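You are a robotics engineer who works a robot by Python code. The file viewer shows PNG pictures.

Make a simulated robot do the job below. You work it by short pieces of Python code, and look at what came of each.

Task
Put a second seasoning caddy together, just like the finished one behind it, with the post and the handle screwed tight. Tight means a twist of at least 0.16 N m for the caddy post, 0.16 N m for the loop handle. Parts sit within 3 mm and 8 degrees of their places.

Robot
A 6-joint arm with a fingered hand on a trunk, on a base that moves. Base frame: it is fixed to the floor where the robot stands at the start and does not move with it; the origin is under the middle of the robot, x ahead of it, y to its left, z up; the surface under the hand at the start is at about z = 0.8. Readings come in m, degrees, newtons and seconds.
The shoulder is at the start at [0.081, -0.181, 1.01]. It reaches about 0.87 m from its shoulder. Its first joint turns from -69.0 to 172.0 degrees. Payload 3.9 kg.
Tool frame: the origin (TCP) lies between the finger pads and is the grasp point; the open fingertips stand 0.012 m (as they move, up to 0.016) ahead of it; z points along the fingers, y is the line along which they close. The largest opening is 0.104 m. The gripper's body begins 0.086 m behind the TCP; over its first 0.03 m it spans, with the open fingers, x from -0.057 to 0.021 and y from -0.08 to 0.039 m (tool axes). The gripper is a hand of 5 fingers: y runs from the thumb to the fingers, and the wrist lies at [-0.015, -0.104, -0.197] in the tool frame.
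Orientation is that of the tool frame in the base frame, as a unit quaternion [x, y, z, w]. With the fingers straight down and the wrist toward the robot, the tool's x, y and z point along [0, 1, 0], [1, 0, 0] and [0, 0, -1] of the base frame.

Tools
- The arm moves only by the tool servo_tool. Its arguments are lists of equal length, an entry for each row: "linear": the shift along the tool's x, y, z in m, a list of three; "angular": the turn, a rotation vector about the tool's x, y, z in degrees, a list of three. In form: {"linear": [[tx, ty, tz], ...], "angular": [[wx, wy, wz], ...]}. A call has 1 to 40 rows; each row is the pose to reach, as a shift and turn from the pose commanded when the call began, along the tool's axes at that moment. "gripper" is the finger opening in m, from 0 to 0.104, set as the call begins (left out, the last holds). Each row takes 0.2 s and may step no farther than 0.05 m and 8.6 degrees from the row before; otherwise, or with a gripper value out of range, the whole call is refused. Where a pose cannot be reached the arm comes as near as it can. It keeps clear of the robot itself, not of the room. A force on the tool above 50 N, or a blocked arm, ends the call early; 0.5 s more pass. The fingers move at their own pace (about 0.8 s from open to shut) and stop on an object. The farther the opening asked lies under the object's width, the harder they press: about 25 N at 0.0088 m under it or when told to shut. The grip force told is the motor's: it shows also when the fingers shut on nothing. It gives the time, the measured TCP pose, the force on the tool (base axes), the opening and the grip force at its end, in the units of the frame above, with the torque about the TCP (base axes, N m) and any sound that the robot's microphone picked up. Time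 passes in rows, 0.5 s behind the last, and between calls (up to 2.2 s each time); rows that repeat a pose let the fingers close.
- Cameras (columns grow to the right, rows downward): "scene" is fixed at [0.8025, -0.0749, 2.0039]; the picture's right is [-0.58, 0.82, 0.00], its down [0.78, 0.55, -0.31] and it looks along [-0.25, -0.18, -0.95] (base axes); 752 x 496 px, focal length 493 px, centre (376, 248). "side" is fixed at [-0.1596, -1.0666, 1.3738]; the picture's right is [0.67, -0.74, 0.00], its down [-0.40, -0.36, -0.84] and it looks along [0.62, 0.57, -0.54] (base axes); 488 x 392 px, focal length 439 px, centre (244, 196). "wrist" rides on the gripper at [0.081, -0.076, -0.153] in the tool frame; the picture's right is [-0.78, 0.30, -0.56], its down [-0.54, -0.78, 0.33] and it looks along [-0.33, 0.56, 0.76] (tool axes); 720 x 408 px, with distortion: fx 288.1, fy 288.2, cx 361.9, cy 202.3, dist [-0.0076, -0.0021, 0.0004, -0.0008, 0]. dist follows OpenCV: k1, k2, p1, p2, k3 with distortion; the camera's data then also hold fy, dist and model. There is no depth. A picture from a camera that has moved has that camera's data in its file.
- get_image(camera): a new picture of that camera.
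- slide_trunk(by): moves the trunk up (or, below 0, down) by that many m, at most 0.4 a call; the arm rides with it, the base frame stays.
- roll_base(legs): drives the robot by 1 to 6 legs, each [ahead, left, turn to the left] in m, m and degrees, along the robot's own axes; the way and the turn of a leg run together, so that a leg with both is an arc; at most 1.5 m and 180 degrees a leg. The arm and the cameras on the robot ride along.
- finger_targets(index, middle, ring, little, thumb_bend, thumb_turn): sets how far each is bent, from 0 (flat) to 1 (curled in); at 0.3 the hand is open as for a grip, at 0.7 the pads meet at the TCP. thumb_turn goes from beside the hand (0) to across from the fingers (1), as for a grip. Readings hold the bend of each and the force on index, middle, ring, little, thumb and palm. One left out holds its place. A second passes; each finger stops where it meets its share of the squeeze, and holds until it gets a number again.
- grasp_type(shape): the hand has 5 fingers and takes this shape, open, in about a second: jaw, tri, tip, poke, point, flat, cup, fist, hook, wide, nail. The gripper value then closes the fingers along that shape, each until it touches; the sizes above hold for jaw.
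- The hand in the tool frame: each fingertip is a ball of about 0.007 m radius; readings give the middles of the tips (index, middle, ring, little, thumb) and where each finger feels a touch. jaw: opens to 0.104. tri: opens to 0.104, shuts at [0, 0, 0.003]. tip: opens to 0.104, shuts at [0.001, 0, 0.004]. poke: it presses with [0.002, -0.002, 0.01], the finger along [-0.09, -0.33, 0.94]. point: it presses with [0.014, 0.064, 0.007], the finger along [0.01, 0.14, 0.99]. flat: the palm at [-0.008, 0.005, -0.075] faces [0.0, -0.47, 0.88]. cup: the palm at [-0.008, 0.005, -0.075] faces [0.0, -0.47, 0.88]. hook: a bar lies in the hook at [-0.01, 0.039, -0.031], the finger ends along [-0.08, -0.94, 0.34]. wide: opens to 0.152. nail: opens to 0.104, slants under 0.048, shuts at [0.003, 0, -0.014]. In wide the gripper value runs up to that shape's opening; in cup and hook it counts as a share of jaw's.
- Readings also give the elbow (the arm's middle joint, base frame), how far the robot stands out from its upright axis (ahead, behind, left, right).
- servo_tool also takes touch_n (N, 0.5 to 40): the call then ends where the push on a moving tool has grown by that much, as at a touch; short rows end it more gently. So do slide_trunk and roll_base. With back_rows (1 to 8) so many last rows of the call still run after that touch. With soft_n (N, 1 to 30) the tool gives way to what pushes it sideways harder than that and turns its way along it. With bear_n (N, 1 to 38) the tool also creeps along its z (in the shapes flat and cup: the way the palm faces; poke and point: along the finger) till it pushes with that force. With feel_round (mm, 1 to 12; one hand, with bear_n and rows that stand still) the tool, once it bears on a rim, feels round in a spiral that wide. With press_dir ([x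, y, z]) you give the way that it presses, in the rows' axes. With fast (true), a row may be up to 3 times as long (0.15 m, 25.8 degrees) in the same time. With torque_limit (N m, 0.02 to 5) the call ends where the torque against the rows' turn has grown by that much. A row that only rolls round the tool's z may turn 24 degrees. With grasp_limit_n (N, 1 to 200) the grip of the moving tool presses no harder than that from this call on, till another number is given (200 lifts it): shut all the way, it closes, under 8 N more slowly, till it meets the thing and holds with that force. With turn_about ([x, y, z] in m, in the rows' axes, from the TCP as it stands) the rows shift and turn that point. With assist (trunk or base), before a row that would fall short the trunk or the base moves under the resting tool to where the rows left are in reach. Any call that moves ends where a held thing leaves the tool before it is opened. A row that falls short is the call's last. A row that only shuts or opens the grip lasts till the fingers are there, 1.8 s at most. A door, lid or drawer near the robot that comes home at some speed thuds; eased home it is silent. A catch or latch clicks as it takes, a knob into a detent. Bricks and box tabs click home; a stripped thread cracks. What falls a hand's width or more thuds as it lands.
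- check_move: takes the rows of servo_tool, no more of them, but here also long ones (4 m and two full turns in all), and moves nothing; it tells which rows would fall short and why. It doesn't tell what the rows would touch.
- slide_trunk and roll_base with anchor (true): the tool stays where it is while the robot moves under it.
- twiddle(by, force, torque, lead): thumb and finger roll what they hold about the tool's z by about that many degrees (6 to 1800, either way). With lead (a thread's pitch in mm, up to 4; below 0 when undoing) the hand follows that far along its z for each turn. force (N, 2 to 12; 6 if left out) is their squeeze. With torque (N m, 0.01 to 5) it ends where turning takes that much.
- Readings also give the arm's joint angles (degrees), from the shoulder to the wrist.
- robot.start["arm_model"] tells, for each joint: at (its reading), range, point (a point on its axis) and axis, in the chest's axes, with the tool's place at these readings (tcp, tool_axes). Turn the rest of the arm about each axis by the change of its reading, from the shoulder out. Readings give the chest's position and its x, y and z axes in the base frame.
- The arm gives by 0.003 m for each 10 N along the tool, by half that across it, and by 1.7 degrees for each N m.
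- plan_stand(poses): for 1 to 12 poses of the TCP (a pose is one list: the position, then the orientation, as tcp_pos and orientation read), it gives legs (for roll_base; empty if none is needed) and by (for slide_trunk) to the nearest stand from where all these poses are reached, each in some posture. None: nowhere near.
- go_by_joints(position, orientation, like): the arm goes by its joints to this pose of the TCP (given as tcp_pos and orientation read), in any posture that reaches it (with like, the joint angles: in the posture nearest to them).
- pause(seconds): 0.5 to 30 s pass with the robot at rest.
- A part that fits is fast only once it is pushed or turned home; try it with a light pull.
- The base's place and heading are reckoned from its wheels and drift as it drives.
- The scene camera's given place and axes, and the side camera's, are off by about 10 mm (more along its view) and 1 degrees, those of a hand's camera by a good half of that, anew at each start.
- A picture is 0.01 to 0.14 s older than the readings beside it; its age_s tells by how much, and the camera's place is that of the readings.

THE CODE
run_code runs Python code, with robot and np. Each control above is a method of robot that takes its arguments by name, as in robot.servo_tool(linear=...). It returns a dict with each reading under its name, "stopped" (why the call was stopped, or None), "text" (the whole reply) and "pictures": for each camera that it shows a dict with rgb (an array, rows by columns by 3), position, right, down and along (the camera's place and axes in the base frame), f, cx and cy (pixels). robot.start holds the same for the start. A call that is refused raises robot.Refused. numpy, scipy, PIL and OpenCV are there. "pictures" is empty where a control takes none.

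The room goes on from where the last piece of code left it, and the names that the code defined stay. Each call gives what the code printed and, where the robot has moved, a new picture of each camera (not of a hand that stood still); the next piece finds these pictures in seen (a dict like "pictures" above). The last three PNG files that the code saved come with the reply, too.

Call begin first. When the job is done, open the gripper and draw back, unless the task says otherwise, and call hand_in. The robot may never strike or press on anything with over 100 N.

Request:
begin()

```text
The code runs in /workdir/runs/start0.
clock: 0.0
tcp_pos: [0.2777, -0.3908, 1.1276]
orientation: [0.707, 0.707, 0.001, 0.0]
contact_force: [-0.1, 0.7, 0.1]
moment: [0.02, 0.03, 0.01]
gripper_width: 0.1035
grip_force: 0.1
shape: jaw
bend: [0.3, 0.3, 0.3, 0.3, 0.3, 0.97]
finger forces: [0.1, 0.0, 0.0, 0.0, 0.0, 0.0]
fingertips: [[0.0063, 0.0576, 0.0028], [-0.0107, 0.0587, 0.0042], [-0.028, 0.0595, 0.0005], [-0.0427, 0.0566, -0.0184], [-0.0002, -0.0594, 0.002]]
joint angles: [79.2, 113.6, 0.0, 124.9, 123.7, -99.4, 32.0]
elbow: [-0.0227, -0.4852, 1.0957]
trunk travel left (down, up): [-0.133, 0.324]
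robot x, y, heading: [-0.0027, -0.0017, 0.1]
stands out: [0.354, 0.284, 0.284, 0.568]
chest position: [0.0425, -0.0045, 1.0196]
chest axes: [[0.9627, 0.001, -0.2707], [0.0, 1.0, 0.0037], [0.2707, -0.0036, 0.9627]]
at 0 s; pictures: scene, wrist, side
```

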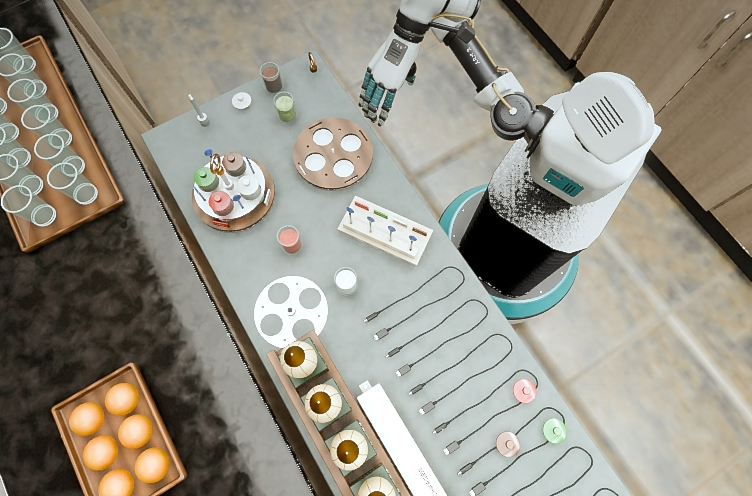

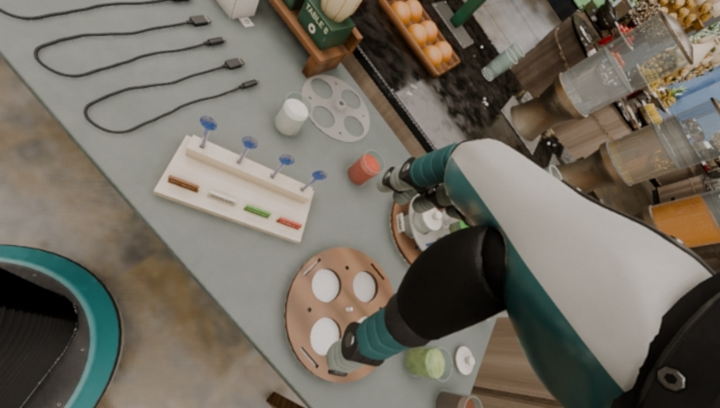

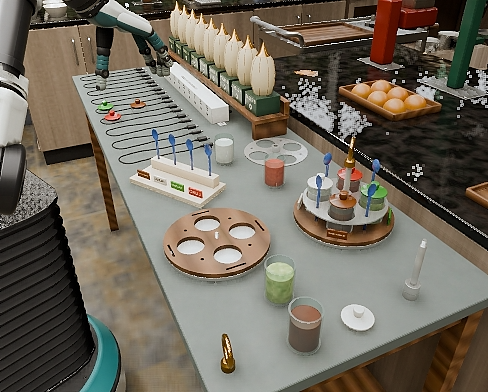

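```python
import cv2, json
from PIL import Image
print(robot.start.keys())
print(json.dumps(robot.start['arm_model'],default=str))
P=robot.start['pictures']
for k,v in P.items():
    print(k,{a:(b if a!='rgb' else b.shape) for a,b in v.items()})
def crop(pic,x0,y0,x1,y1,s,name):
    im=pic['rgb'] if isinstance(pic,dict) else pic
    c=cv2.resize(np.ascontiguousarray(im[y0:y1,x0:x1]),None,fx=s,fy=s,interpolation=cv2.INTER_CUBIC)
    Image.fromarray(c).save(name)
crop(P['scene'],130,30,450,360,4,'a.png')
crop(P['side'],120,110,460,392,4,'b.png')
crop(P['wrist'],140,60,500,408,3.5,'c.png')
```

```text
dict_keys(['stopped', 'text', 'clock', 'tcp_pos', 'orientation', 'contact_force', 'moment', 'gripper_width', 'grip_force', 'shape', 'bend', 'finger forces', 'fingertips', 'joint angles', 'elbow', 'trunk travel left (down, up)', 'robot x, y, heading', 'stands out', 'chest position', 'chest axes', 'pictures', 'arm_model'])
{"at": [79.24, 113.58, 0.0, 124.88, 123.73, -99.42, 31.97], "range": [[-66.0, 170.0], [-23.0, 147.0], [0.0, 0.0], [2.0, 144.0], [-164.0, 164.0], [-115.0, 115.0], [-172.0, 172.0]], "point": [[0.0388, -0.1078, 0.0013], [0.0387, -0.1775, 0.0015], [-0.0004, -0.2684, 0.0092], [-0.0861, -0.4805, 0.0566], [-0.0559, -0.4518, 0.1491], [0.0416, -0.3956, 0.3324], [0.0854, -0.3959, 0.2991]], "axis": [[-0.001, -1.0, 0.0036], [-0.1858, -0.0033, -0.9826], [0.0, 0.0, 0.0], [-0.9002, 0.4015, 0.1689], [0.3777, 0.5264, 0.7617], [0.3194, -0.8462, 0.4265], [0.7956, -0.0051, -0.6059]], "slides": [false, false, false, false, false, false, false], "tcp": [0.1956, -0.3819, 0.1707], "tool_axes": [[0.0017, 1.0, -0.0061], [0.9627, 0.0, 0.2707], [0.2707, -0.0064, -0.9626]]}
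scene {'position': array([ 0.8025, -0.0749,  2.0039]), 'right': array([-0.5784,  0.8158,  0.    ]), 'down': array([ 0.7757,  0.55  , -0.3094]), 'along': array([-0.2524, -0.179 , -0.9509]), 'f': 493.4, 'cx': 376.0, 'cy': 248.0, 'age_s': 0.044, 'rgb': (496, 752, 3)}
wrist {'position': array([ 0.2004, -0.309 ,  1.281 ]), 'right': array([ 0.2976, -0.7764,  0.5556]), 'down': array([-0.7773, -0.5349, -0.3311]), 'along': array([ 0.5542, -0.3334, -0.7627]), 'f': 288.1, 'cx': 361.9, 'cy': 202.3, 'fy': 288.2, 'dist': array([-0.0076, -0.0021,  0.0004, -0.0008,  0.    ]), 'model': 'radial', 'age_s': 0.043, 'rgb': (408, 720, 3)}
side {'position': array([-0.1596, -1.0666,  1.3738]), 'right': array([ 0.6748, -0.738 ,  0.    ]), 'down': array([-0.396 , -0.3621, -0.8438]), 'along': array([ 0.6227,  0.5694, -0.5366]), 'f': 439.0, 'cx': 244.0, 'cy': 196.0, 'age_s': 0.05, 'rgb': (392, 488, 3)}
at 0 s; pictures: a.png, b.png, c.png
```

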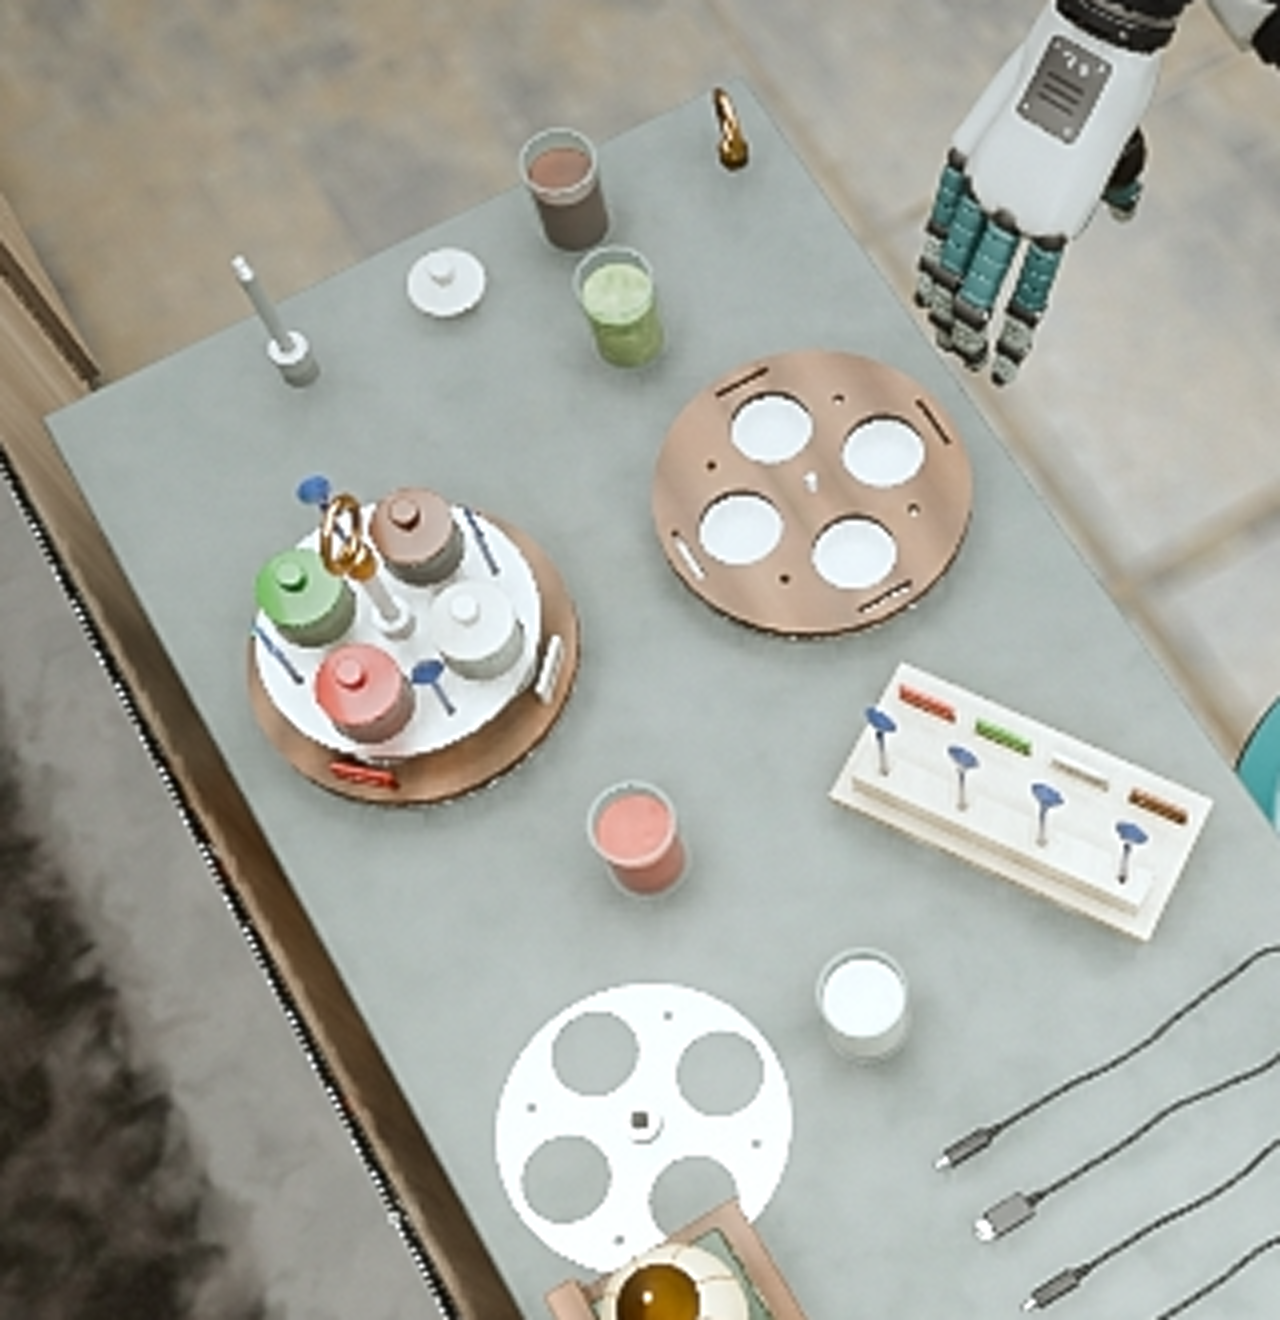

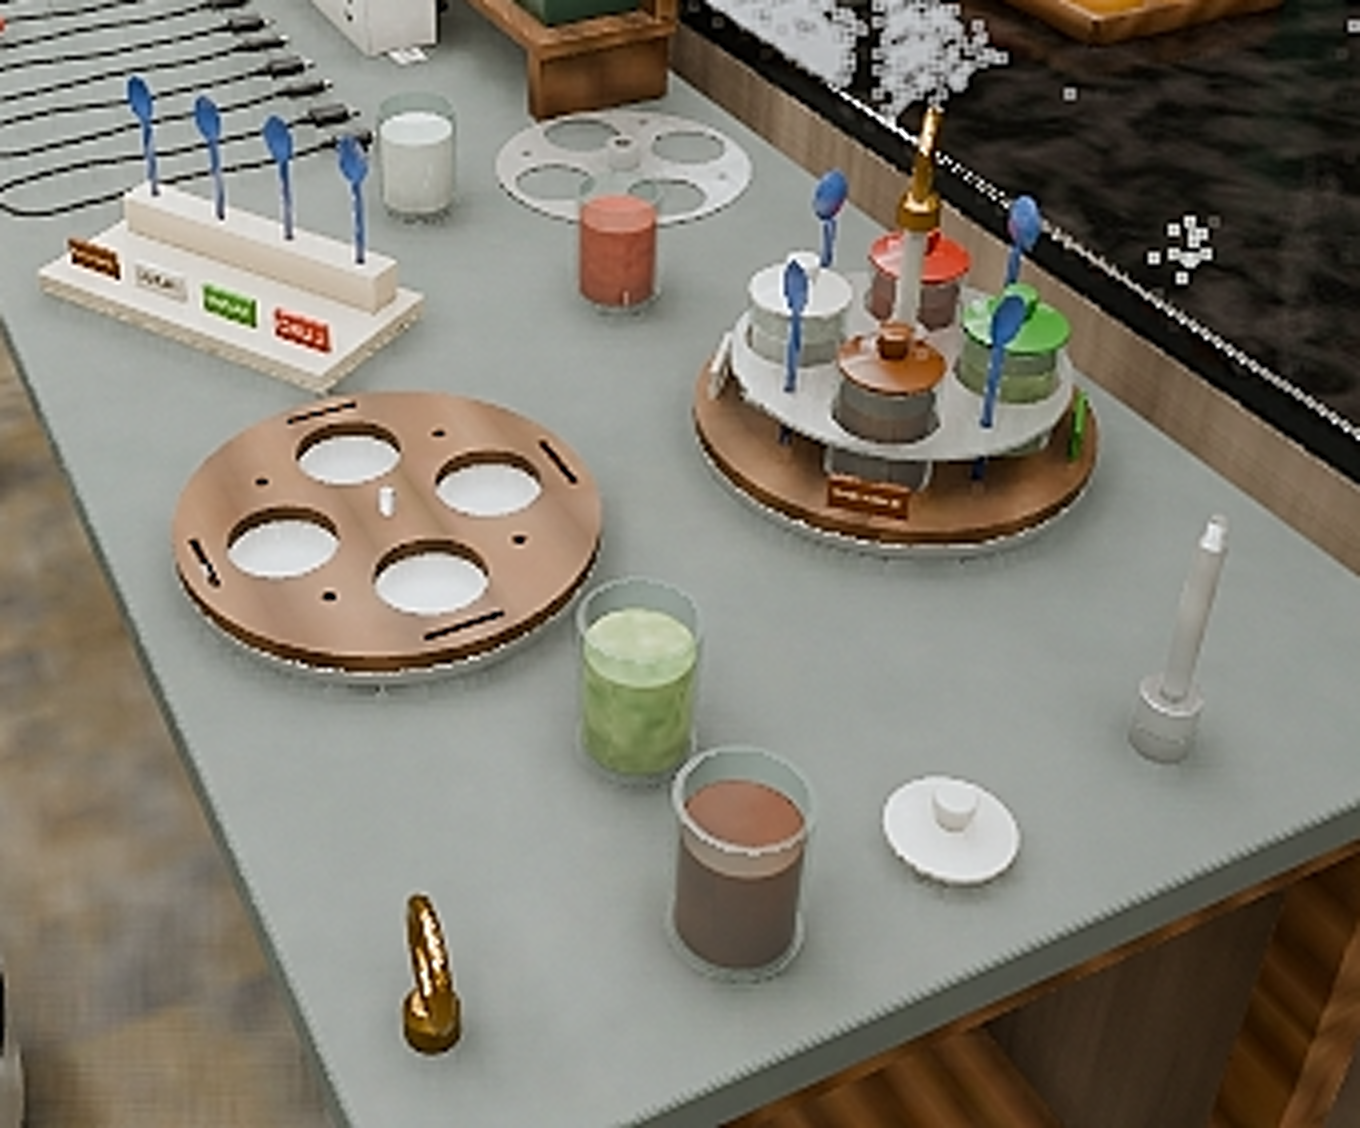

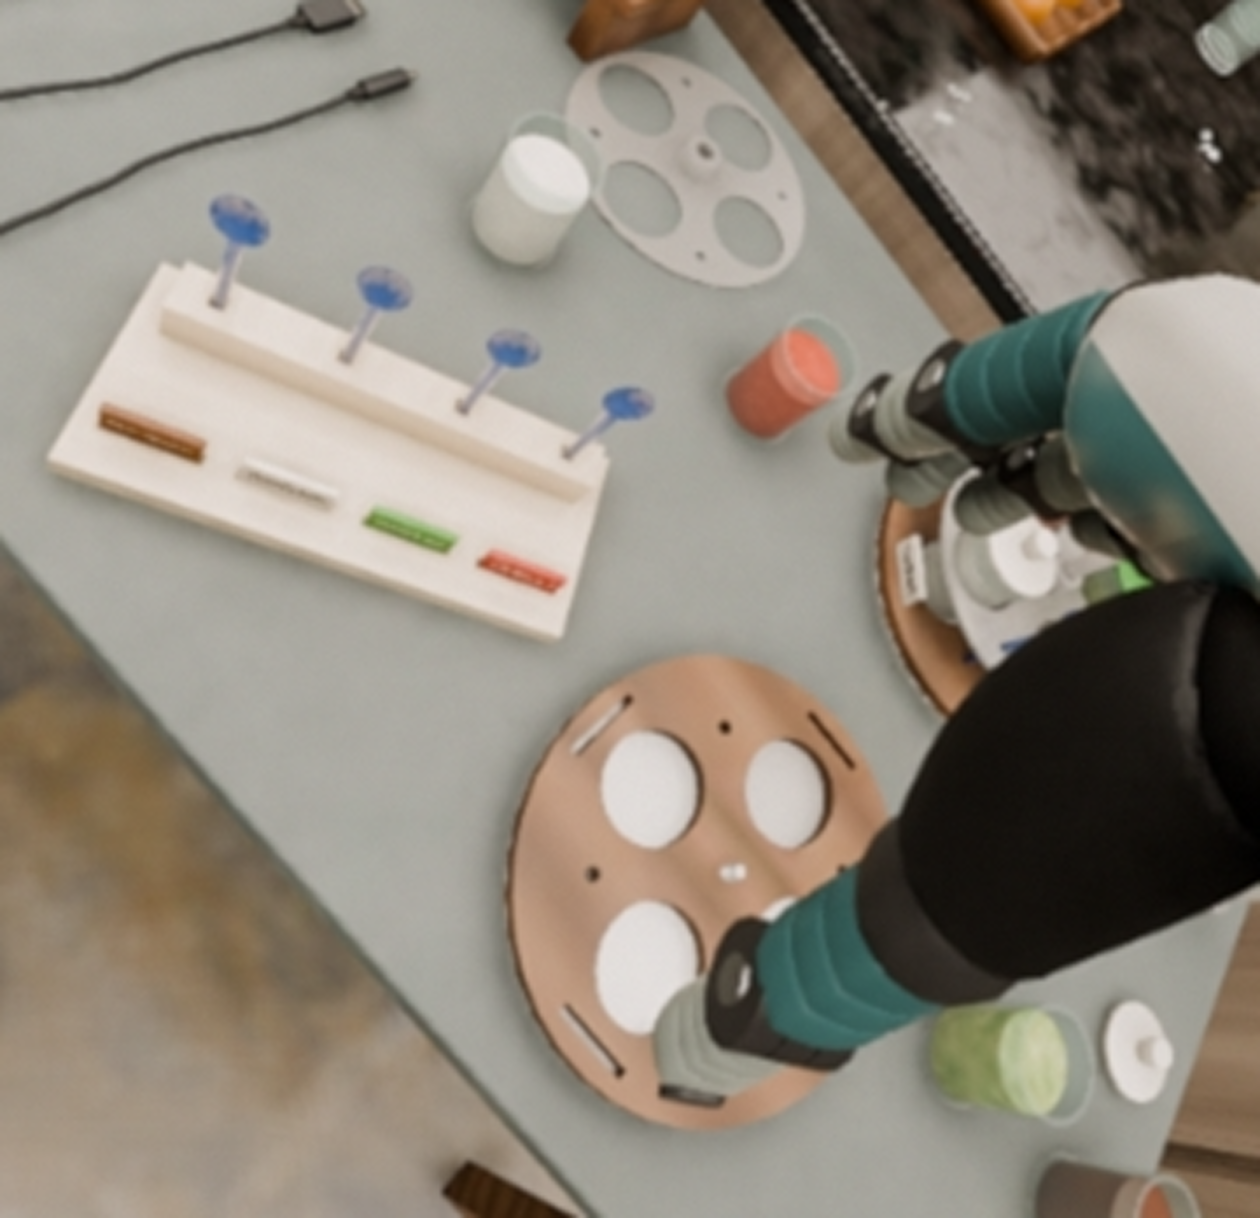

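```python
import time
from scipy.spatial.transform import Rotation as Rot
np.set_printoptions(precision=4,suppress=True,linewidth=150)
def ray(pic,u,v):
    if 'dist' in pic:
        K=np.array([[pic['f'],0,pic['cx']],[0,pic.get('fy',pic['f']),pic['cy']],[0,0,1]])
        x,y=cv2.undistortPoints(np.array([[[u,v]]],float),K,np.array(pic['dist'],float))[0,0]
    else:
        x=(u-pic['cx'])/pic['f'];y=(v-pic['cy'])/pic['f']
    d=pic['right']*x+pic['down']*y+pic['along']
    return np.array(pic['position']),d/np.linalg.norm(d)
def onz(pic,u,v,z):
    o,d=ray(pic,u,v);return o+d*(z-o[2])/d[2]
def proj(pic,p):
    p=np.atleast_2d(p)-pic['position']
    z=p@pic['along'];x=p@pic['right']/z;y=p@pic['down']/z
    if 'dist' in pic:
        k1,k2,p1,p2,k3=pic['dist'];r2=x*x+y*y
        f=1+k1*r2+k2*r2*r2
        x,y=x*f+2*p1*x*y+p2*(r2+2*x*x),y*f+p1*(r2+2*y*y)+2*p2*x*y
    return np.c_[pic['cx']+pic['f']*x,pic['cy']+pic.get('fy',pic['f'])*y]
def tri(obs):
    A=np.zeros((3,3));b=np.zeros(3);R=[]
    for pic,u,v in obs:
        o,d=ray(pic,u,v);M=np.eye(3)-np.outer(d,d);A+=M;b+=M@o;R.append((o,M))
    p=np.linalg.solve(A,b)
    return p,[float(np.linalg.norm(M@(p-o))) for o,M in R]
S=P['scene'];D=P['side'];W=P['wrist']
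def sc(x,y):return (S,130+x/4-.375,30+y/4-.375)
def sd(x,y):return (D,120+x/4-.375,110+y/4-.375)
def wr(x,y):return (W,140+x/3.5-.36,60+y/3.5-.36)
for n,o in dict(stud=[sc(810,476),sd(387,491),wr(738,872)],posttop=[sc(240,263),sd(1217,520)],postbot=[sc(299,372),sd(1160,742)],handletop=[sc(720,92),sd(418,897)],handlebot=[sc(734,157),sd(432,1036)],
   wlid=[sc(442,270),sd(956,797),wr(1160,1053)],green=[sc(614,276),sd(640,622)],brown=[sc(558,160),sd(743,800)],red=[sc(632,822),sd(618,197),wr(818,358)],white=[sc(862,992),sd(416,112),wr(555,156)],hub=[sc(640,1120),sd(624,143),wr(705,151)],
   mhandletop=[sc(335,497),sd(935,108)],mbrown=[sc(403,512),sd(896,332)],mgreen=[sc(290,573),sd(1018,292)],
   sp1=[sc(884,773),sd(361,261),wr(568,453)],sp4=[sc(1122,880),sd(153,193),wr(217,303)],sp1top=[sc(878,712),sd(350,137)],
   hole1=[sc(711,465),sd(519,540)],hole2=[sc(839,399),sd(329,596)],hole3=[sc(914,510),sd(262,482),wr(593,874)],hole4=[sc(785,579),sd(438,433),wr(724,727)]).items():
    print(n,*tri(o))
for n,(u,v) in dict(redlid=(524,391),greenlid=(555,430),brownlid=(508,444),c1=(142,135),c2=(314,49),e=(590,433)).items(): print(n,onz(S,u,v,0.81))
crop(S,440,340,620,490,6,'a.png')
crop(D,280,120,410,260,9,'b.png')
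crop(S,180,135,290,245,11,'c.png')
```

```text
stud [ 0.3275 -0.5513  0.8361] [0.005137692311063584, 0.004226779862541619, 0.003662371401444099]
posttop [ 0.458  -0.901   0.9285] [0.0003979668637614868, 0.0003979668637615372]
postbot [ 0.4601 -0.9032  0.803 ] [0.0012477432922157953, 0.0012477432922157758]
handletop [ 0.1387 -0.7637  0.8703] [0.006259128124056425, 0.0062591281240566374]
handlebot [ 0.1369 -0.7671  0.7965] [0.0038932797957097003, 0.003893279795709701]
wlid [ 0.3458 -0.8631  0.832 ] [0.00581799231100229, 0.0033624768503060067, 0.007037314537829437]
green [ 0.302  -0.7305  0.8739] [0.0028359711408770115, 0.002835971140876958]
brown [ 0.2511 -0.8208  0.8719] [0.00272891282616707, 0.0027289128261670523]
red [ 0.5974 -0.4789  0.8738] [0.00378176313045537, 0.0033882924700911507, 0.000758270024850848]
white [ 0.6015 -0.3003  0.8724] [0.0054772740773928715, 0.0029694162974279984, 0.0029834473905112494]
hub [ 0.7356 -0.3724  0.8246] [0.004593703907005445, 0.00237574874608693, 0.0032023547020057098]
mhandletop [ 0.5687 -0.6916  1.0093] [0.00021372125440920764, 0.0002137212544090629]
mbrown [ 0.5273 -0.7115  0.9075] [0.0017102018800220695, 0.0017102018800219923]
mgreen [ 0.6    -0.7392  0.9101] [0.0016783971695621873, 0.0016783971695620685]
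sp1 [ 0.4719 -0.3824  0.8422] [0.005164287218604631, 0.004729201148977593, 0.003146848691647]
sp4 [ 0.4416 -0.2192  0.841 ] [0.007350487457537251, 0.005856581680261199, 0.004783319644901319]
sp1top [ 0.4685 -0.3832  0.9292] [0.005091693422948803, 0.00509169342294891]
hole1 [ 0.357  -0.6136  0.8223] [0.0036036222573720307, 0.0036036222573719834]
hole2 [ 0.2651 -0.5741  0.8209] [0.003913890825748792, 0.00391389082574883]
hole3 [ 0.301  -0.4857  0.8224] [0.006247448618919878, 0.004828300058648191, 0.005045442997541061]
hole4 [ 0.3936 -0.5234  0.8238] [0.0051239064259744095, 0.004659736643704795, 0.0036823401865624292]
redlid [0.5718 0.1834 0.81  ]
greenlid [0.6051 0.2836 0.81  ]
brownlid [0.6924 0.2117 0.81  ]
c1 [ 0.5912 -1.0135  0.81  ]
c2 [ 0.0906 -0.8023  0.81  ]
e [0.5648 0.3515 0.81  ]
at 0 s; pictures: a.png, b.png, c.png
```

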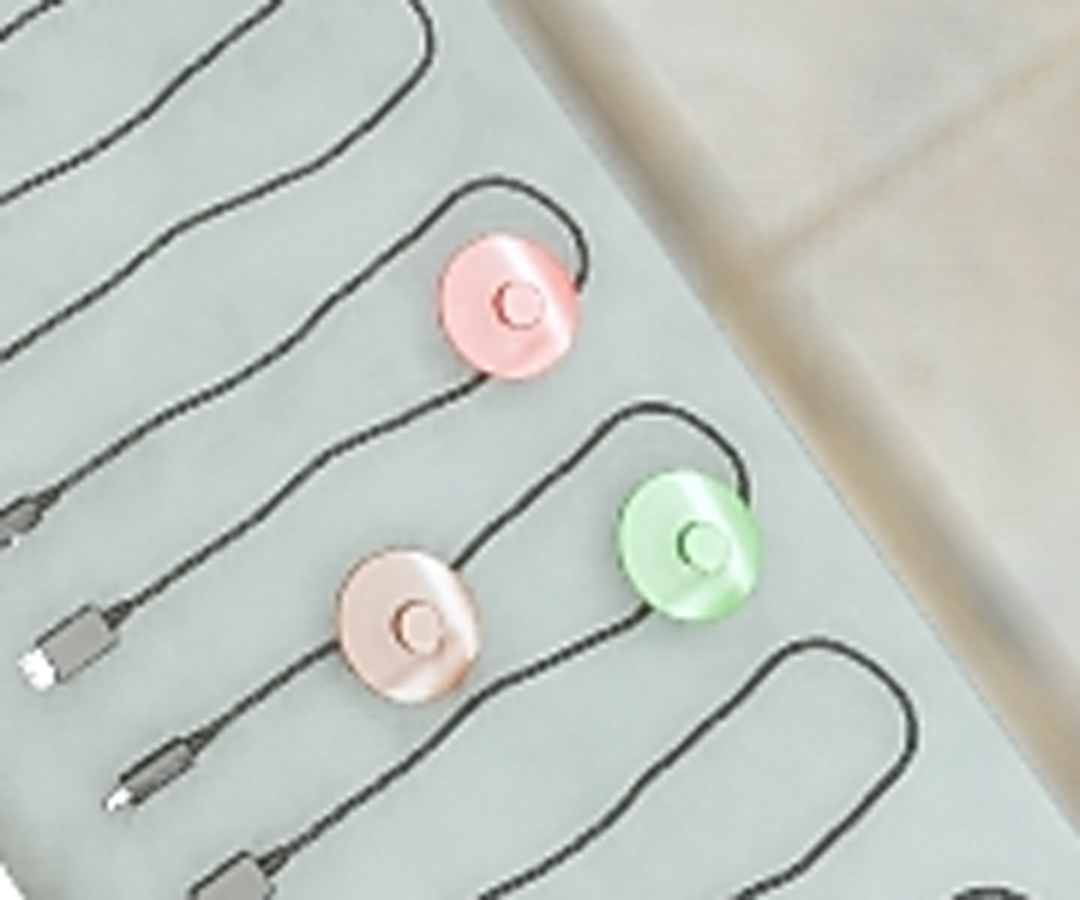

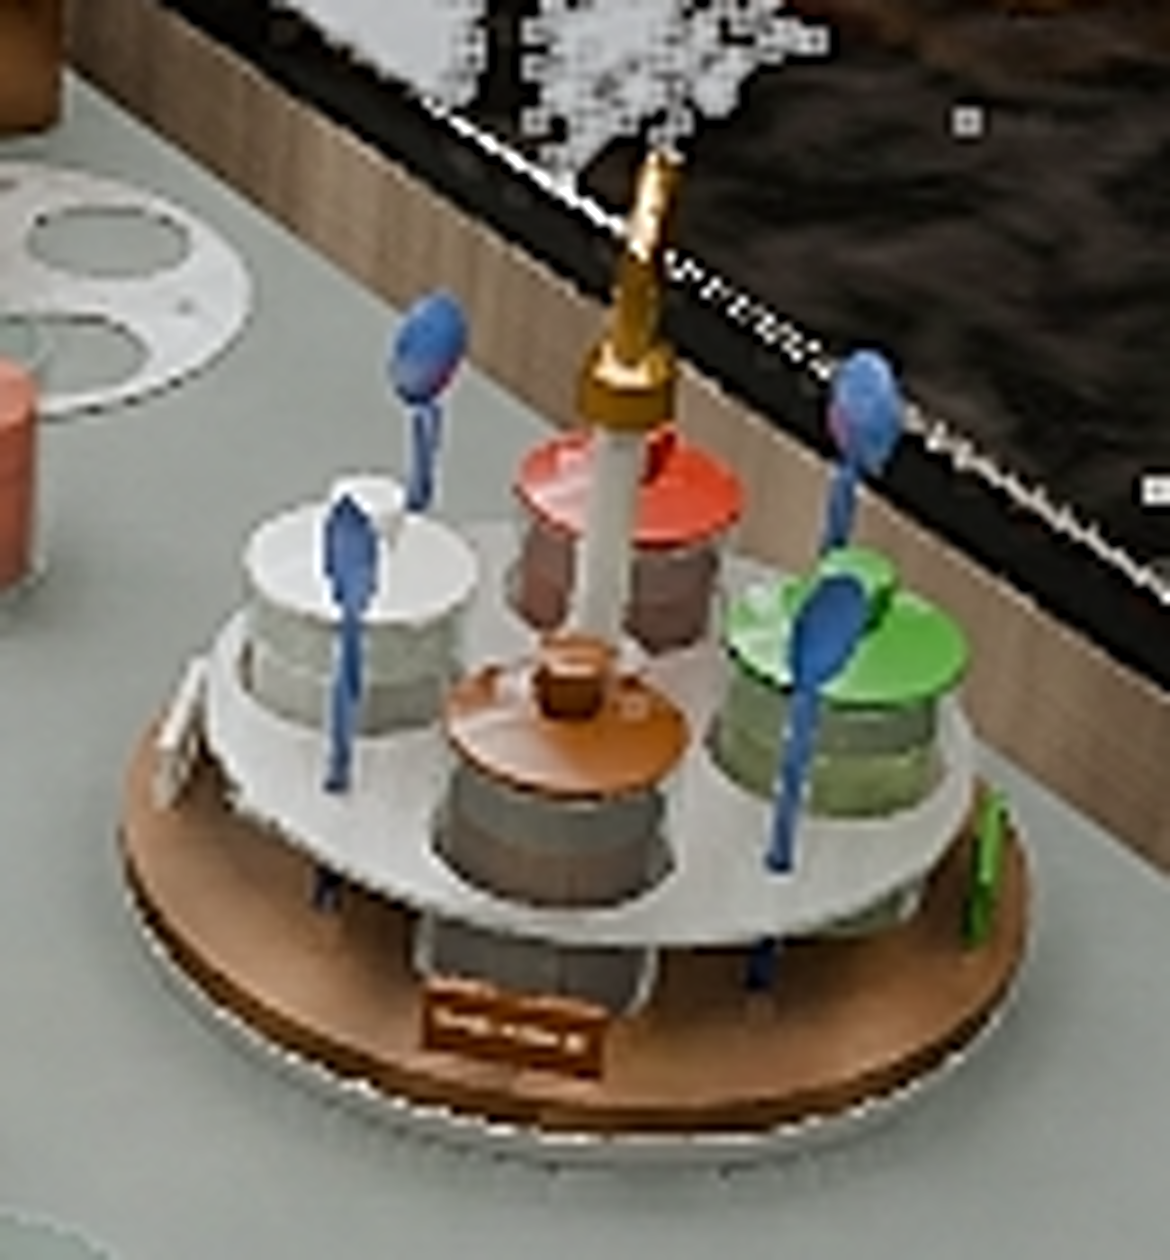

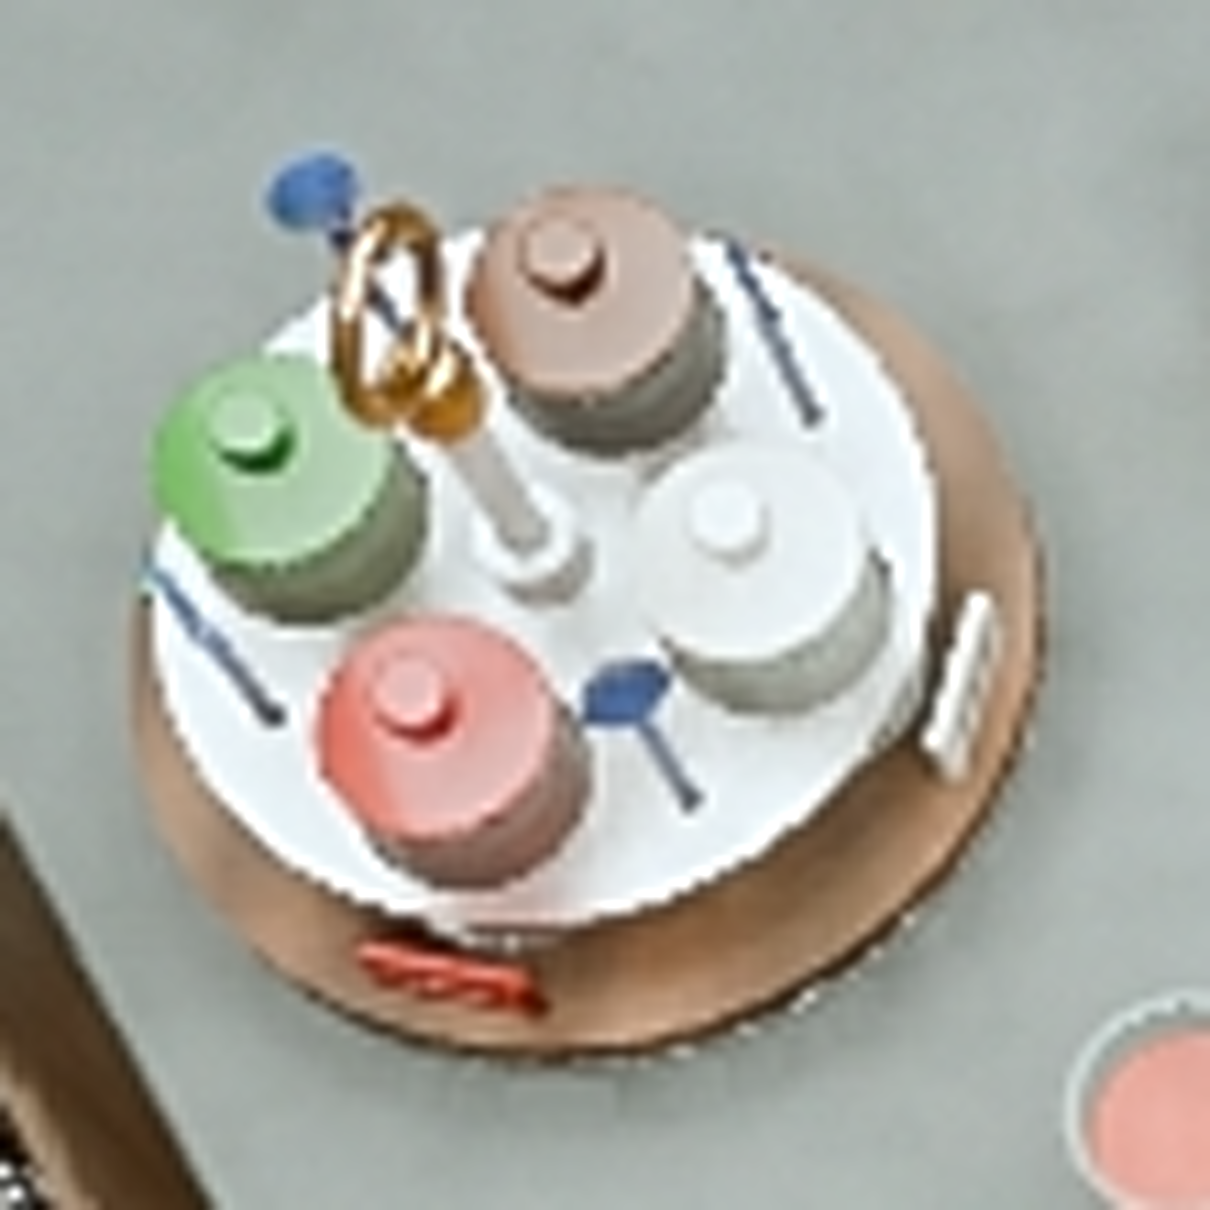

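```python
from scipy.optimize import least_squares
import pickle
AM=robot.start['arm_model']
L=dict(robot.start)   # last readings
def upd(r,show=False):
    global L
    if 'tcp_pos' in r: L=r
    if r.get('stopped'): print('STOPPED:',r['stopped'])
    if show: print(r['text'])
    return r
def pose(r=None):
    r=r or L
    return np.array(r['tcp_pos'],float),Rot.from_quat(r['orientation']).as_matrix()
def Rd(yaw):
    a=np.radians(yaw);return np.array([[-np.sin(a),np.cos(a),0],[np.cos(a),np.sin(a),0],[0,0,-1.]]).T
def rv(v):return Rot.from_rotvec(np.radians(np.array(v,float))).as_matrix()
def yawof(R):return np.degrees(np.arctan2(R[1,1],R[0,1]))
def fk(q):
    p=np.array(AM['tcp']);R=np.array(AM['tool_axes']).T
    pts=[np.array(x) for x in AM['point']]
    for i in range(6,-1,-1):
        if i==2:continue
        a=np.array(AM['axis'][i]);a=a/np.linalg.norm(a);M=rv(a*(q[i]-AM['at'][i]));o=np.array(AM['point'][i])
        p=o+M@(p-o);R=M@R
        for j in range(i+1,7):pts[j]=o+M@(pts[j]-o)
    return p,R,pts
def chest(r=None):
    r=r or L
    return np.array(r['chest position']),np.array(r['chest axes']).T
IDX=[0,1,3,4,5,6]
LO=np.array([AM['range'][i][0] for i in IDX]);HI=np.array([AM['range'][i][1] for i in IDX])
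def ik(p,R,q0=None,ch=None):
    cp,cR=ch or chest();pc=cR.T@(p-cp);Rc=cR.T@R
    q0=np.array(L['joint angles'] if q0 is None else q0,float)
    def f(x):
        q=np.zeros(7);q[IDX]=x;a,B,_=fk(q)
        return np.r_[(a-pc)*1000,np.degrees(Rot.from_matrix(B.T@Rc).as_rotvec())*3]
    s=least_squares(f,np.clip(q0[IDX],LO+.01,HI-.01),bounds=(LO,HI),max_nfev=40)
    q=np.zeros(7);q[IDX]=s.x
    return q,np.linalg.norm(s.fun)
def st(r=None):
    r=r or L;p,R=pose(r)
    print('p',p,'yaw %.1f'%yawof(R),'z',R[:,2].round(3),'F',r['contact_force'],'M',r['moment'],'w',r['gripper_width'],'g',r['grip_force'],'q',r['joint angles'])
def rows_to(poses,base=None):
    p0,R0=base or pose()
    lin=[(R0.T@(p-p0)).tolist() for p,R in poses]
    ang=[np.degrees(Rot.from_matrix(R0.T@R).as_rotvec()).tolist() for p,R in poses]
    return lin,ang
def interp(pa,Ra,pb,Rb,step=0.03,astep=7,ease=True):
    w=Rot.from_matrix(Ra.T@Rb).as_rotvec()
    k=1.3 if ease else 1
    n=max(1,int(np.ceil(k*max(np.linalg.norm(pb-pa)/step,np.degrees(np.linalg.norm(w))/astep))))
    out=[]
    for i in range(1,n+1):
        t=i/n
        if ease: t=0.5*t+0.5*(3*t*t-2*t**3)
        out.append((pa+(pb-pa)*t,Ra@Rot.from_rotvec(w*t).as_matrix()))
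    return out
def chk(p,R):
    lin,ang=rows_to([(np.array(p,float),R)])
    return robot.check_move(linear=lin,angular=ang)['text']
def goto(p=None,R=None,step=0.035,astep=8,hold=0,ease=True,**kw):
    p0,R0=pose();p=p0 if p is None else np.array(p,float);R=R0 if R is None else R
    ps=interp(p0,R0,p,R,step,astep,ease)+[(p,R)]*hold
    while ps:
        part,ps=ps[:40],ps[40:]
        lin,ang=rows_to(part)
        r=upd(robot.servo_tool(linear=lin,angular=ang,**kw))
        if r['stopped']:return r
    p1,R1=pose();e=np.linalg.norm(p1-p);ea=np.degrees(Rot.from_matrix(R1.T@R).magnitude())
    if (e>0.003 or ea>1.5) and 'bear_n' not in kw:print('OFF by',p1-p,'%.1f deg'%ea)
    return r
r=upd(robot.slide_trunk(by=0.15),True)
print(r.keys())
```

```text
clock: 2.4
tcp_pos: [0.2765, -0.3914, 1.2754]
orientation: [0.707, 0.708, 0.0, 0.001]
contact_force: [0.5, 0.4, -1.1]
moment: [-0.02, 0.0, -0.01]
gripper_width: 0.1035
grip_force: 0.1
shape: jaw
bend: [0.3, 0.3, 0.3, 0.3, 0.3, 0.97]
finger forces: [0.0, 0.0, 0.0, 0.0, 0.0, 0.1]
fingertips: [[0.0063, 0.0576, 0.0028], [-0.0107, 0.0587, 0.0042], [-0.028, 0.0595, 0.0005], [-0.0427, 0.0566, -0.0184], [-0.0002, -0.0594, 0.002]]
joint angles: [59.0, 112.5, 0.0, 125.4, 117.9, -91.8, 32.1]
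elbow: [-0.0543, -0.4876, 1.2742]
trunk travel left (down, up): [-0.283, 0.174]
robot x, y, heading: [-0.0027, -0.0017, 0.1]
stands out: [0.354, 0.284, 0.284, 0.571]
chest position: [-0.0094, -0.0045, 1.1793]
chest axes: [[0.9968, 0.0004, -0.0805], [0.0, 1.0, 0.0043], [0.0805, -0.0042, 0.9967]]
dict_keys(['stopped', 'text', 'clock', 'tcp_pos', 'orientation', 'contact_force', 'moment', 'gripper_width', 'grip_force', 'shape', 'bend', 'finger forces', 'fingertips', 'joint angles', 'elbow', 'trunk travel left (down, up)', 'robot x, y, heading', 'stands out', 'chest position', 'chest axes', 'pictures'])
at 2 s; pictures: scene, wrist, side
```

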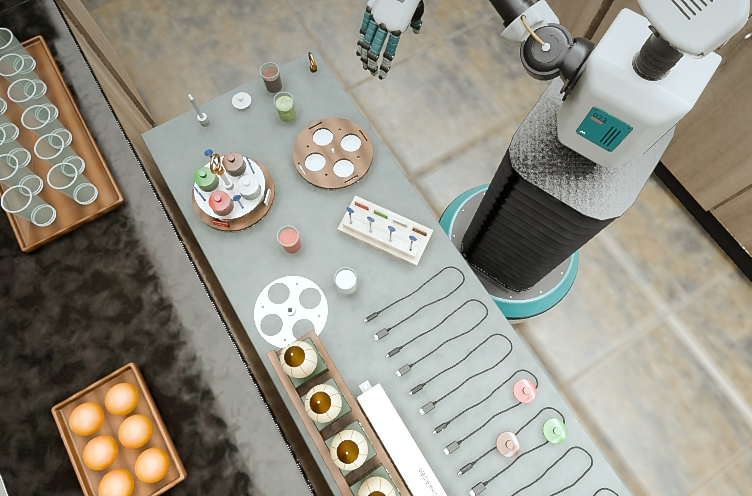

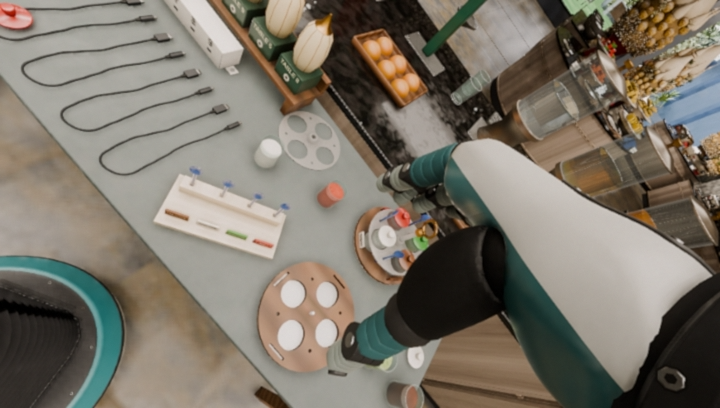

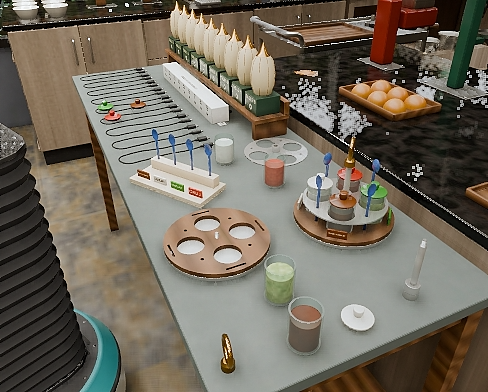

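```python
print(L['orientation'],L['tcp_pos'])
p,R,_=fk(L['joint angles']);cp,cR=chest();print(cp+cR@p,pose()[0])
CH0=chest(robot.start);CH1=chest()
def yawrange(p,ch,y0=0):
    q,e=ik(p,Rd(y0),[20,60,0,90,100,-60,30],ch)
    if e>1:
        for qq in ([60,110,0,120,120,-90,30],[0,30,0,60,60,-40,0],[40,20,0,90,0,-60,0]):
            q,e=ik(p,Rd(y0),qq,ch)
            if e<1:break
        else: return None
    out=[]
    for s in (-1,1):
        qq=q;y=y0
        while abs(y)<270:
            q2,e=ik(p,Rd(y+s*15),qq,ch)
            if e>1:break
            qq=q2;y+=s*15
        out.append(y)
    return out,q.round(0)
t=time.time()
for ch in (CH0,CH1):
  for x in (0.4,0.5,0.6):
    for y in (-0.4,-0.2,0.0):
        print(x,y,yawrange(np.array([x,y,0.86]),ch))
print(time.time()-t)
```

```text
[0.707, 0.708, 0.0, 0.001] [0.2765, -0.3914, 1.2754]
[ 0.2757 -0.3862  1.2792] [ 0.2765 -0.3914  1.2754]
0.4 -0.4 None
0.4 -0.2 None
0.4 0.0 None
0.5 -0.4 None
0.5 -0.2 None
0.5 0.0 None
0.6 -0.4 ([-60, 45], array([  58.,   35.,    0.,  102.,   37., -105.,    7.]))
0.6 -0.2 None
0.6 0.0 None
0.4 -0.4 None
0.4 -0.2 ([-15, 90], array([   9.,  -12.,    0.,  135.,  -10., -102.,   -9.]))
0.4 0.0 None
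0.5 -0.4 ([-90, 75], array([ 15.,  42.,   0., 110.,  38., -79.,  13.]))
0.5 -0.2 ([-90, 75], array([ 22.,  -7.,   0., 116.,  -7., -96.,  -3.]))
0.5 0.0 None
0.6 -0.4 ([-120, 60], array([ 38.,  26.,   0.,  84.,  26., -80.,  -3.]))
0.6 -0.2 ([-120, 105], array([ 36.,  -5.,   0.,  92.,  -5., -87.,  -0.]))
0.6 0.0 None
9.691885471343994
at 2 s; pictures: none, as the robot has not moved
```

```python
AX=np.array([np.array(AM['axis'][i])/np.linalg.norm(AM['axis'][i]) for i in IDX]);PT=np.array([AM['point'][i] for i in IDX]);AT=np.array([AM['at'][i] for i in IDX])
KK=[np.array([[0,-a[2],a[1]],[a[2],0,-a[0]],[-a[1],a[0],0]]) for a in AX];KK2=[k@k for k in KK]
TP=np.array(AM['tcp']);TR=Rot.from_matrix(np.array(AM['tool_axes']).T).as_matrix()
def fk6(x):
    M=np.eye(3);t=np.zeros(3);ax=np.zeros((6,3));pt=np.zeros((6,3))
    for i in range(6):
        ax[i]=M@AX[i];pt[i]=M@PT[i]+t
        a=np.radians(x[i]-AT[i]);Q=np.eye(3)+np.sin(a)*KK[i]+(1-np.cos(a))*KK2[i]
        t=t+M@(PT[i]-Q@PT[i]);M=M@Q
    return M@TP+t,M@TR,ax,pt
def ik(p,R,q0=None,ch=None,it=25):
    cp,cR=ch or chest();pc=cR.T@(p-cp);Rc=cR.T@R
    x=np.array(L['joint angles'] if q0 is None else q0,float)[IDX]
    for k in range(it):
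        a,B,ax,pt=fk6(x);w=cv2.Rodrigues(Rc@B.T)[0].ravel();e=np.r_[pc-a,w*0.2];n=np.linalg.norm(e)*1000
        if n<0.2:break
        J=np.r_[np.cross(ax,a-pt).T,ax.T*0.2]
        d=np.degrees(np.linalg.solve(J.T@J+1e-5*np.eye(6),J.T@e));d*=min(1,25/np.abs(d).max())
        x=np.clip(x+d,LO,HI)
    q=np.zeros(7);q[IDX]=x
    return q,n
def yawset(p,ch,Rf=Rd,ys=range(-180,181,15)):
    ok=[]
    for y in ys:
        for qq in ([20,40,0,100,40,-80,-y*0.7],[50,100,0,110,110,-90,30]):
            q,e=ik(p,Rf(y),qq,ch,15)
            if e<1 and q[5]<0: ok.append(y);break
    s='';
    for y in ok:
        if y-15 not in ok:s+='%d..'%y
        if y+15 not in ok:s+='%d '%y
    return s or '-'
CH2=(np.array([-0.03,-0.0045,1.26]),np.eye(3));CH3=(np.array([-0.03,-0.0045,1.35]),np.eye(3))
t=time.time()
for ch in (CH1,CH2,CH3):
  print(ch[0])
  for x in (0.35,0.45,0.55,0.65):
    print(x,[(y,yawset(np.array([x,y,0.86]),ch)) for y in (-0.6,-0.45,-0.3,-0.15)])
print(time.time()-t)
```

```text
[-0.0094 -0.0045  1.1793]
0.35 [(-0.6, '-180..-180 -105..-105 75..75 180..180 '), (-0.45, '-75..-75 90..105 150..150 '), (-0.3, '-75..-30 75..105 '), (-0.15, '30..75 ')]
0.45 [(-0.6, '-150..45 '), (-0.45, '-90..90 '), (-0.3, '-90..90 '), (-0.15, '15..60 ')]
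0.55 [(-0.6, '-105..15 '), (-0.45, '-135..75 '), (-0.3, '-105..75 '), (-0.15, '-90..-90 -30..75 ')]
0.65 [(-0.6, '-'), (-0.45, '-75..30 '), (-0.3, '-90..60 '), (-0.15, '-90..75 ')]
[-0.03   -0.0045  1.26  ]
0.35 [(-0.6, '-180..-180 -135..-60 15..60 '), (-0.45, '-105..-30 45..105 '), (-0.3, '-105..105 '), (-0.15, '15..90 ')]
0.45 [(-0.6, '-135..30 '), (-0.45, '-120..105 '), (-0.3, '-105..90 '), (-0.15, '0..90 ')]
0.55 [(-0.6, '-75..-15 '), (-0.45, '-120..45 '), (-0.3, '-120..90 '), (-0.15, '-120..120 ')]
0.65 [(-0.6, '-'), (-0.45, '-45..0 '), (-0.3, '-75..45 '), (-0.15, '-60..60 ')]
[-0.03   -0.0045  1.35  ]
0.35 [(-0.6, '-150..45 '), (-0.45, '-135..120 '), (-0.3, '-120..105 '), (-0.15, '0..105 ')]
0.45 [(-0.6, '-105..15 '), (-0.45, '-150..75 '), (-0.3, '-150..165 '), (-0.15, '-135..-90 -30..120 ')]
0.55 [(-0.6, '-'), (-0.45, '-90..30 '), (-0.3, '-105..75 '), (-0.15, '-90..90 ')]
0.65 [(-0.6, '-'), (-0.45, '-'), (-0.3, '-45..15 '), (-0.15, '-45..30 ')]
14.527288913726807
at 2 s; pictures: none, as the robot has not moved
```

```python
r=upd(robot.slide_trunk(by=0.15));print(r['chest position'],r['chest axes'],r['trunk travel left (down, up)']);st()
r=upd(robot.roll_base(legs=[[0,0,-22.4],[0.03,-0.08,0]]),True)
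```

```text
[-0.0305, -0.0059, 1.3293] [[1.0, 0.0001, -0.0017], [0.0, 1.0, 0.0041], [0.0017, -0.0041, 1.0]] [-0.433, 0.024]
p [ 0.2768 -0.3904  1.4263] yaw 0.1 z [ 0.004 -0.001 -1.   ] F [0.6, -0.2, -0.1] M [0.04, 0.04, -0.01] w 0.1035 g 0.1 q [47.7, 117.6, 0.0, 124.2, 118.5, -84.0, 29.7]
clock: 7.8
tcp_pos: [0.1026, -0.5517, 1.4263]
orientation: [0.831, 0.556, 0.001, -0.002]
contact_force: [1.2, 0.2, 0.4]
moment: [0.01, 0.0, 0.01]
gripper_width: 0.1035
grip_force: 0.1
shape: jaw
bend: [0.3, 0.3, 0.3, 0.3, 0.3, 0.97]
finger forces: [0.0, 0.0, 0.1, 0.1, 0.0, 0.0]
fingertips: [[0.0063, 0.0576, 0.0028], [-0.0107, 0.0587, 0.0042], [-0.028, 0.0595, 0.0005], [-0.0427, 0.0566, -0.0184], [-0.0002, -0.0594, 0.002]]
joint angles: [47.2, 118.6, 0.0, 123.9, 119.5, -83.3, 29.5]
elbow: [-0.2617, -0.4858, 1.4624]
trunk travel left (down, up): [-0.432, 0.025]
robot x, y, heading: [0.0014, -0.0832, -22.8]
stands out: [0.352, 0.31, 0.284, 0.559]
chest position: [-0.0335, -0.08, 1.3295]
chest axes: [[0.9235, -0.3836, -0.0019], [0.3836, 0.9235, 0.0051], [-0.0002, -0.0054, 1.0]]
at 8 s; pictures: scene, wrist, side
```

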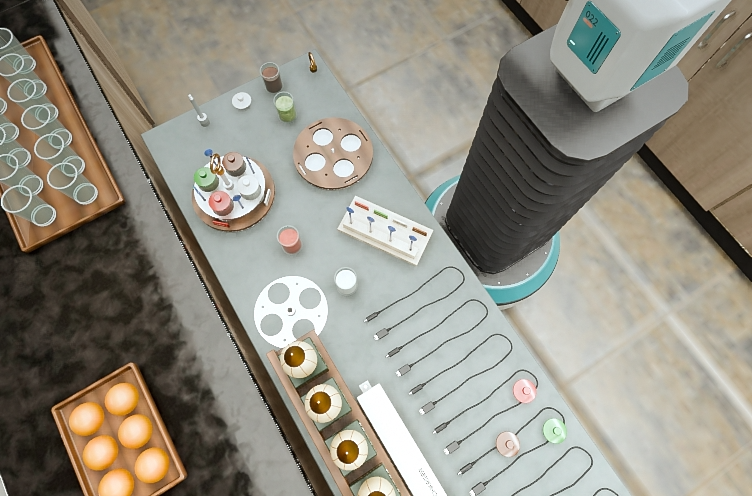

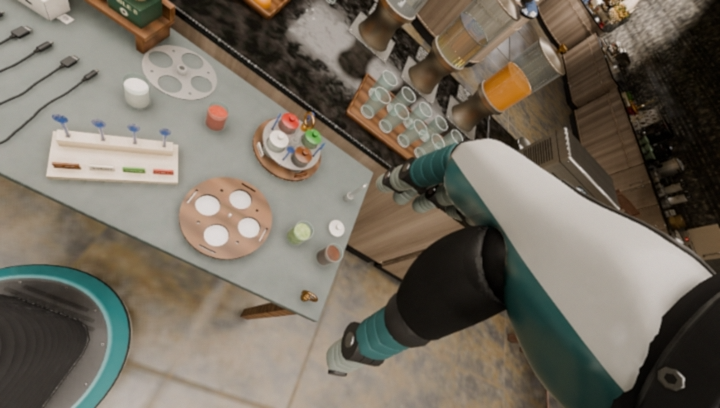

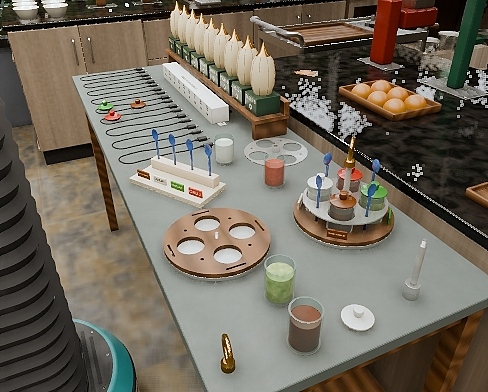

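```python
p0,R0=pose(robot.start);W=robot.start['pictures']['wrist']
CAMp=R0.T@(W['position']-p0);CAMR=R0.T@np.array([W['right'],W['down'],W['along']]).T
print(CAMp,CAMR)
def lookpose(t,R,uv,d):
    v=np.array([(uv[0]-361.9)/288.1,(uv[1]-202.3)/288.2,1]);v/=np.linalg.norm(v)
    return np.array(t)-R@(CAMp+CAMR@v*d)
VIEWS=[]
def snap(cam='wrist',keep=True):
    r=robot.get_image(camera=cam);pic=r['pictures'][cam]
    pic=dict(pic);pic['tcp']=pose();pic['odo']=L['robot x, y, heading'];pic['q']=L['joint angles']
    if keep and cam=='wrist':VIEWS.append(pic)
    return pic
B0=np.array([0.329,-0.55,0.822])
plan=[(-22,(230,200),0.38),(-22,(200,260),0.33),(-60,(220,170),0.33),(-95,(230,230),0.33),(-95,(300,130),0.36),(-55,(130,280),0.33),(10,(230,200),0.33),(40,(200,230),0.34),(40,(280,120),0.37)]
for y,uv,d in plan:
    p=lookpose(B0,Rd(y),uv,d);q,e=ik(p,Rd(y),[20,40,0,100,40,-80,-y*0.7]);print(y,p,q.round(0),round(e,1))
p=lookpose(B0,Rd(-22),(230,200),0.38)
print(chk(p+[0,0,0.1],Rd(-22)))
```

```text
[ 0.082  -0.0771 -0.1534] [[-0.7756 -0.5354 -0.3345]
 [ 0.2984 -0.7778  0.5531]
 [-0.5563  0.3292  0.763 ]]
-22 [ 0.2311 -0.6082  1.0193] [-14.  69.   0. 124.  44. -58.  37.] 0.0
-22 [ 0.31   -0.629   0.9921] [ 14.  33.   0. 105.  31. -80.   8.] 0.0
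-60 [ 0.1964 -0.5478  0.9632] [ -8.  21.   0. 128.  -5. -92.  44.] 0.1
-95 [ 0.2587 -0.5187  0.9823] [  13.   -6.    0.  109.  -43. -104.   56.] 0.0
-95 [ 0.2724 -0.3877  0.9421] [  1. -23.   0. 107. -69. -86.  59.] 93.4
-55 [ 0.2611 -0.6599  0.9955] [ 10.  33.   0. 109.  12. -87.  39.] 0.0
10 [ 0.2955 -0.6468  0.9732] [ 17.  42.   0.  94.  61. -77. -29.] 0.0
40 [ 0.3799 -0.6336  0.9957] [ 47.  26.   0.  62.  55. -98. -66.] 0.0
40 [ 0.2678 -0.7258  0.9525] [ 46.  39.   0.  46.  64. -96. -84.] 0.0
would fall short: row 1 (row 1: the arm can't take that pose from this posture; short by 0.314 m and 0.0 degrees; the last pose is in reach with the trunk moved by -0.15 m; with assist the robot looks for a place from which the rows are in reach)
fingertips at the last pose, as now bent (base frame): [[0.288, -0.623, 1.12], [0.283, -0.639, 1.119], [0.276, -0.655, 1.123], [0.269, -0.668, 1.142], [0.177, -0.584, 1.121]]
at 8 s; pictures: scene, wrist, side
```

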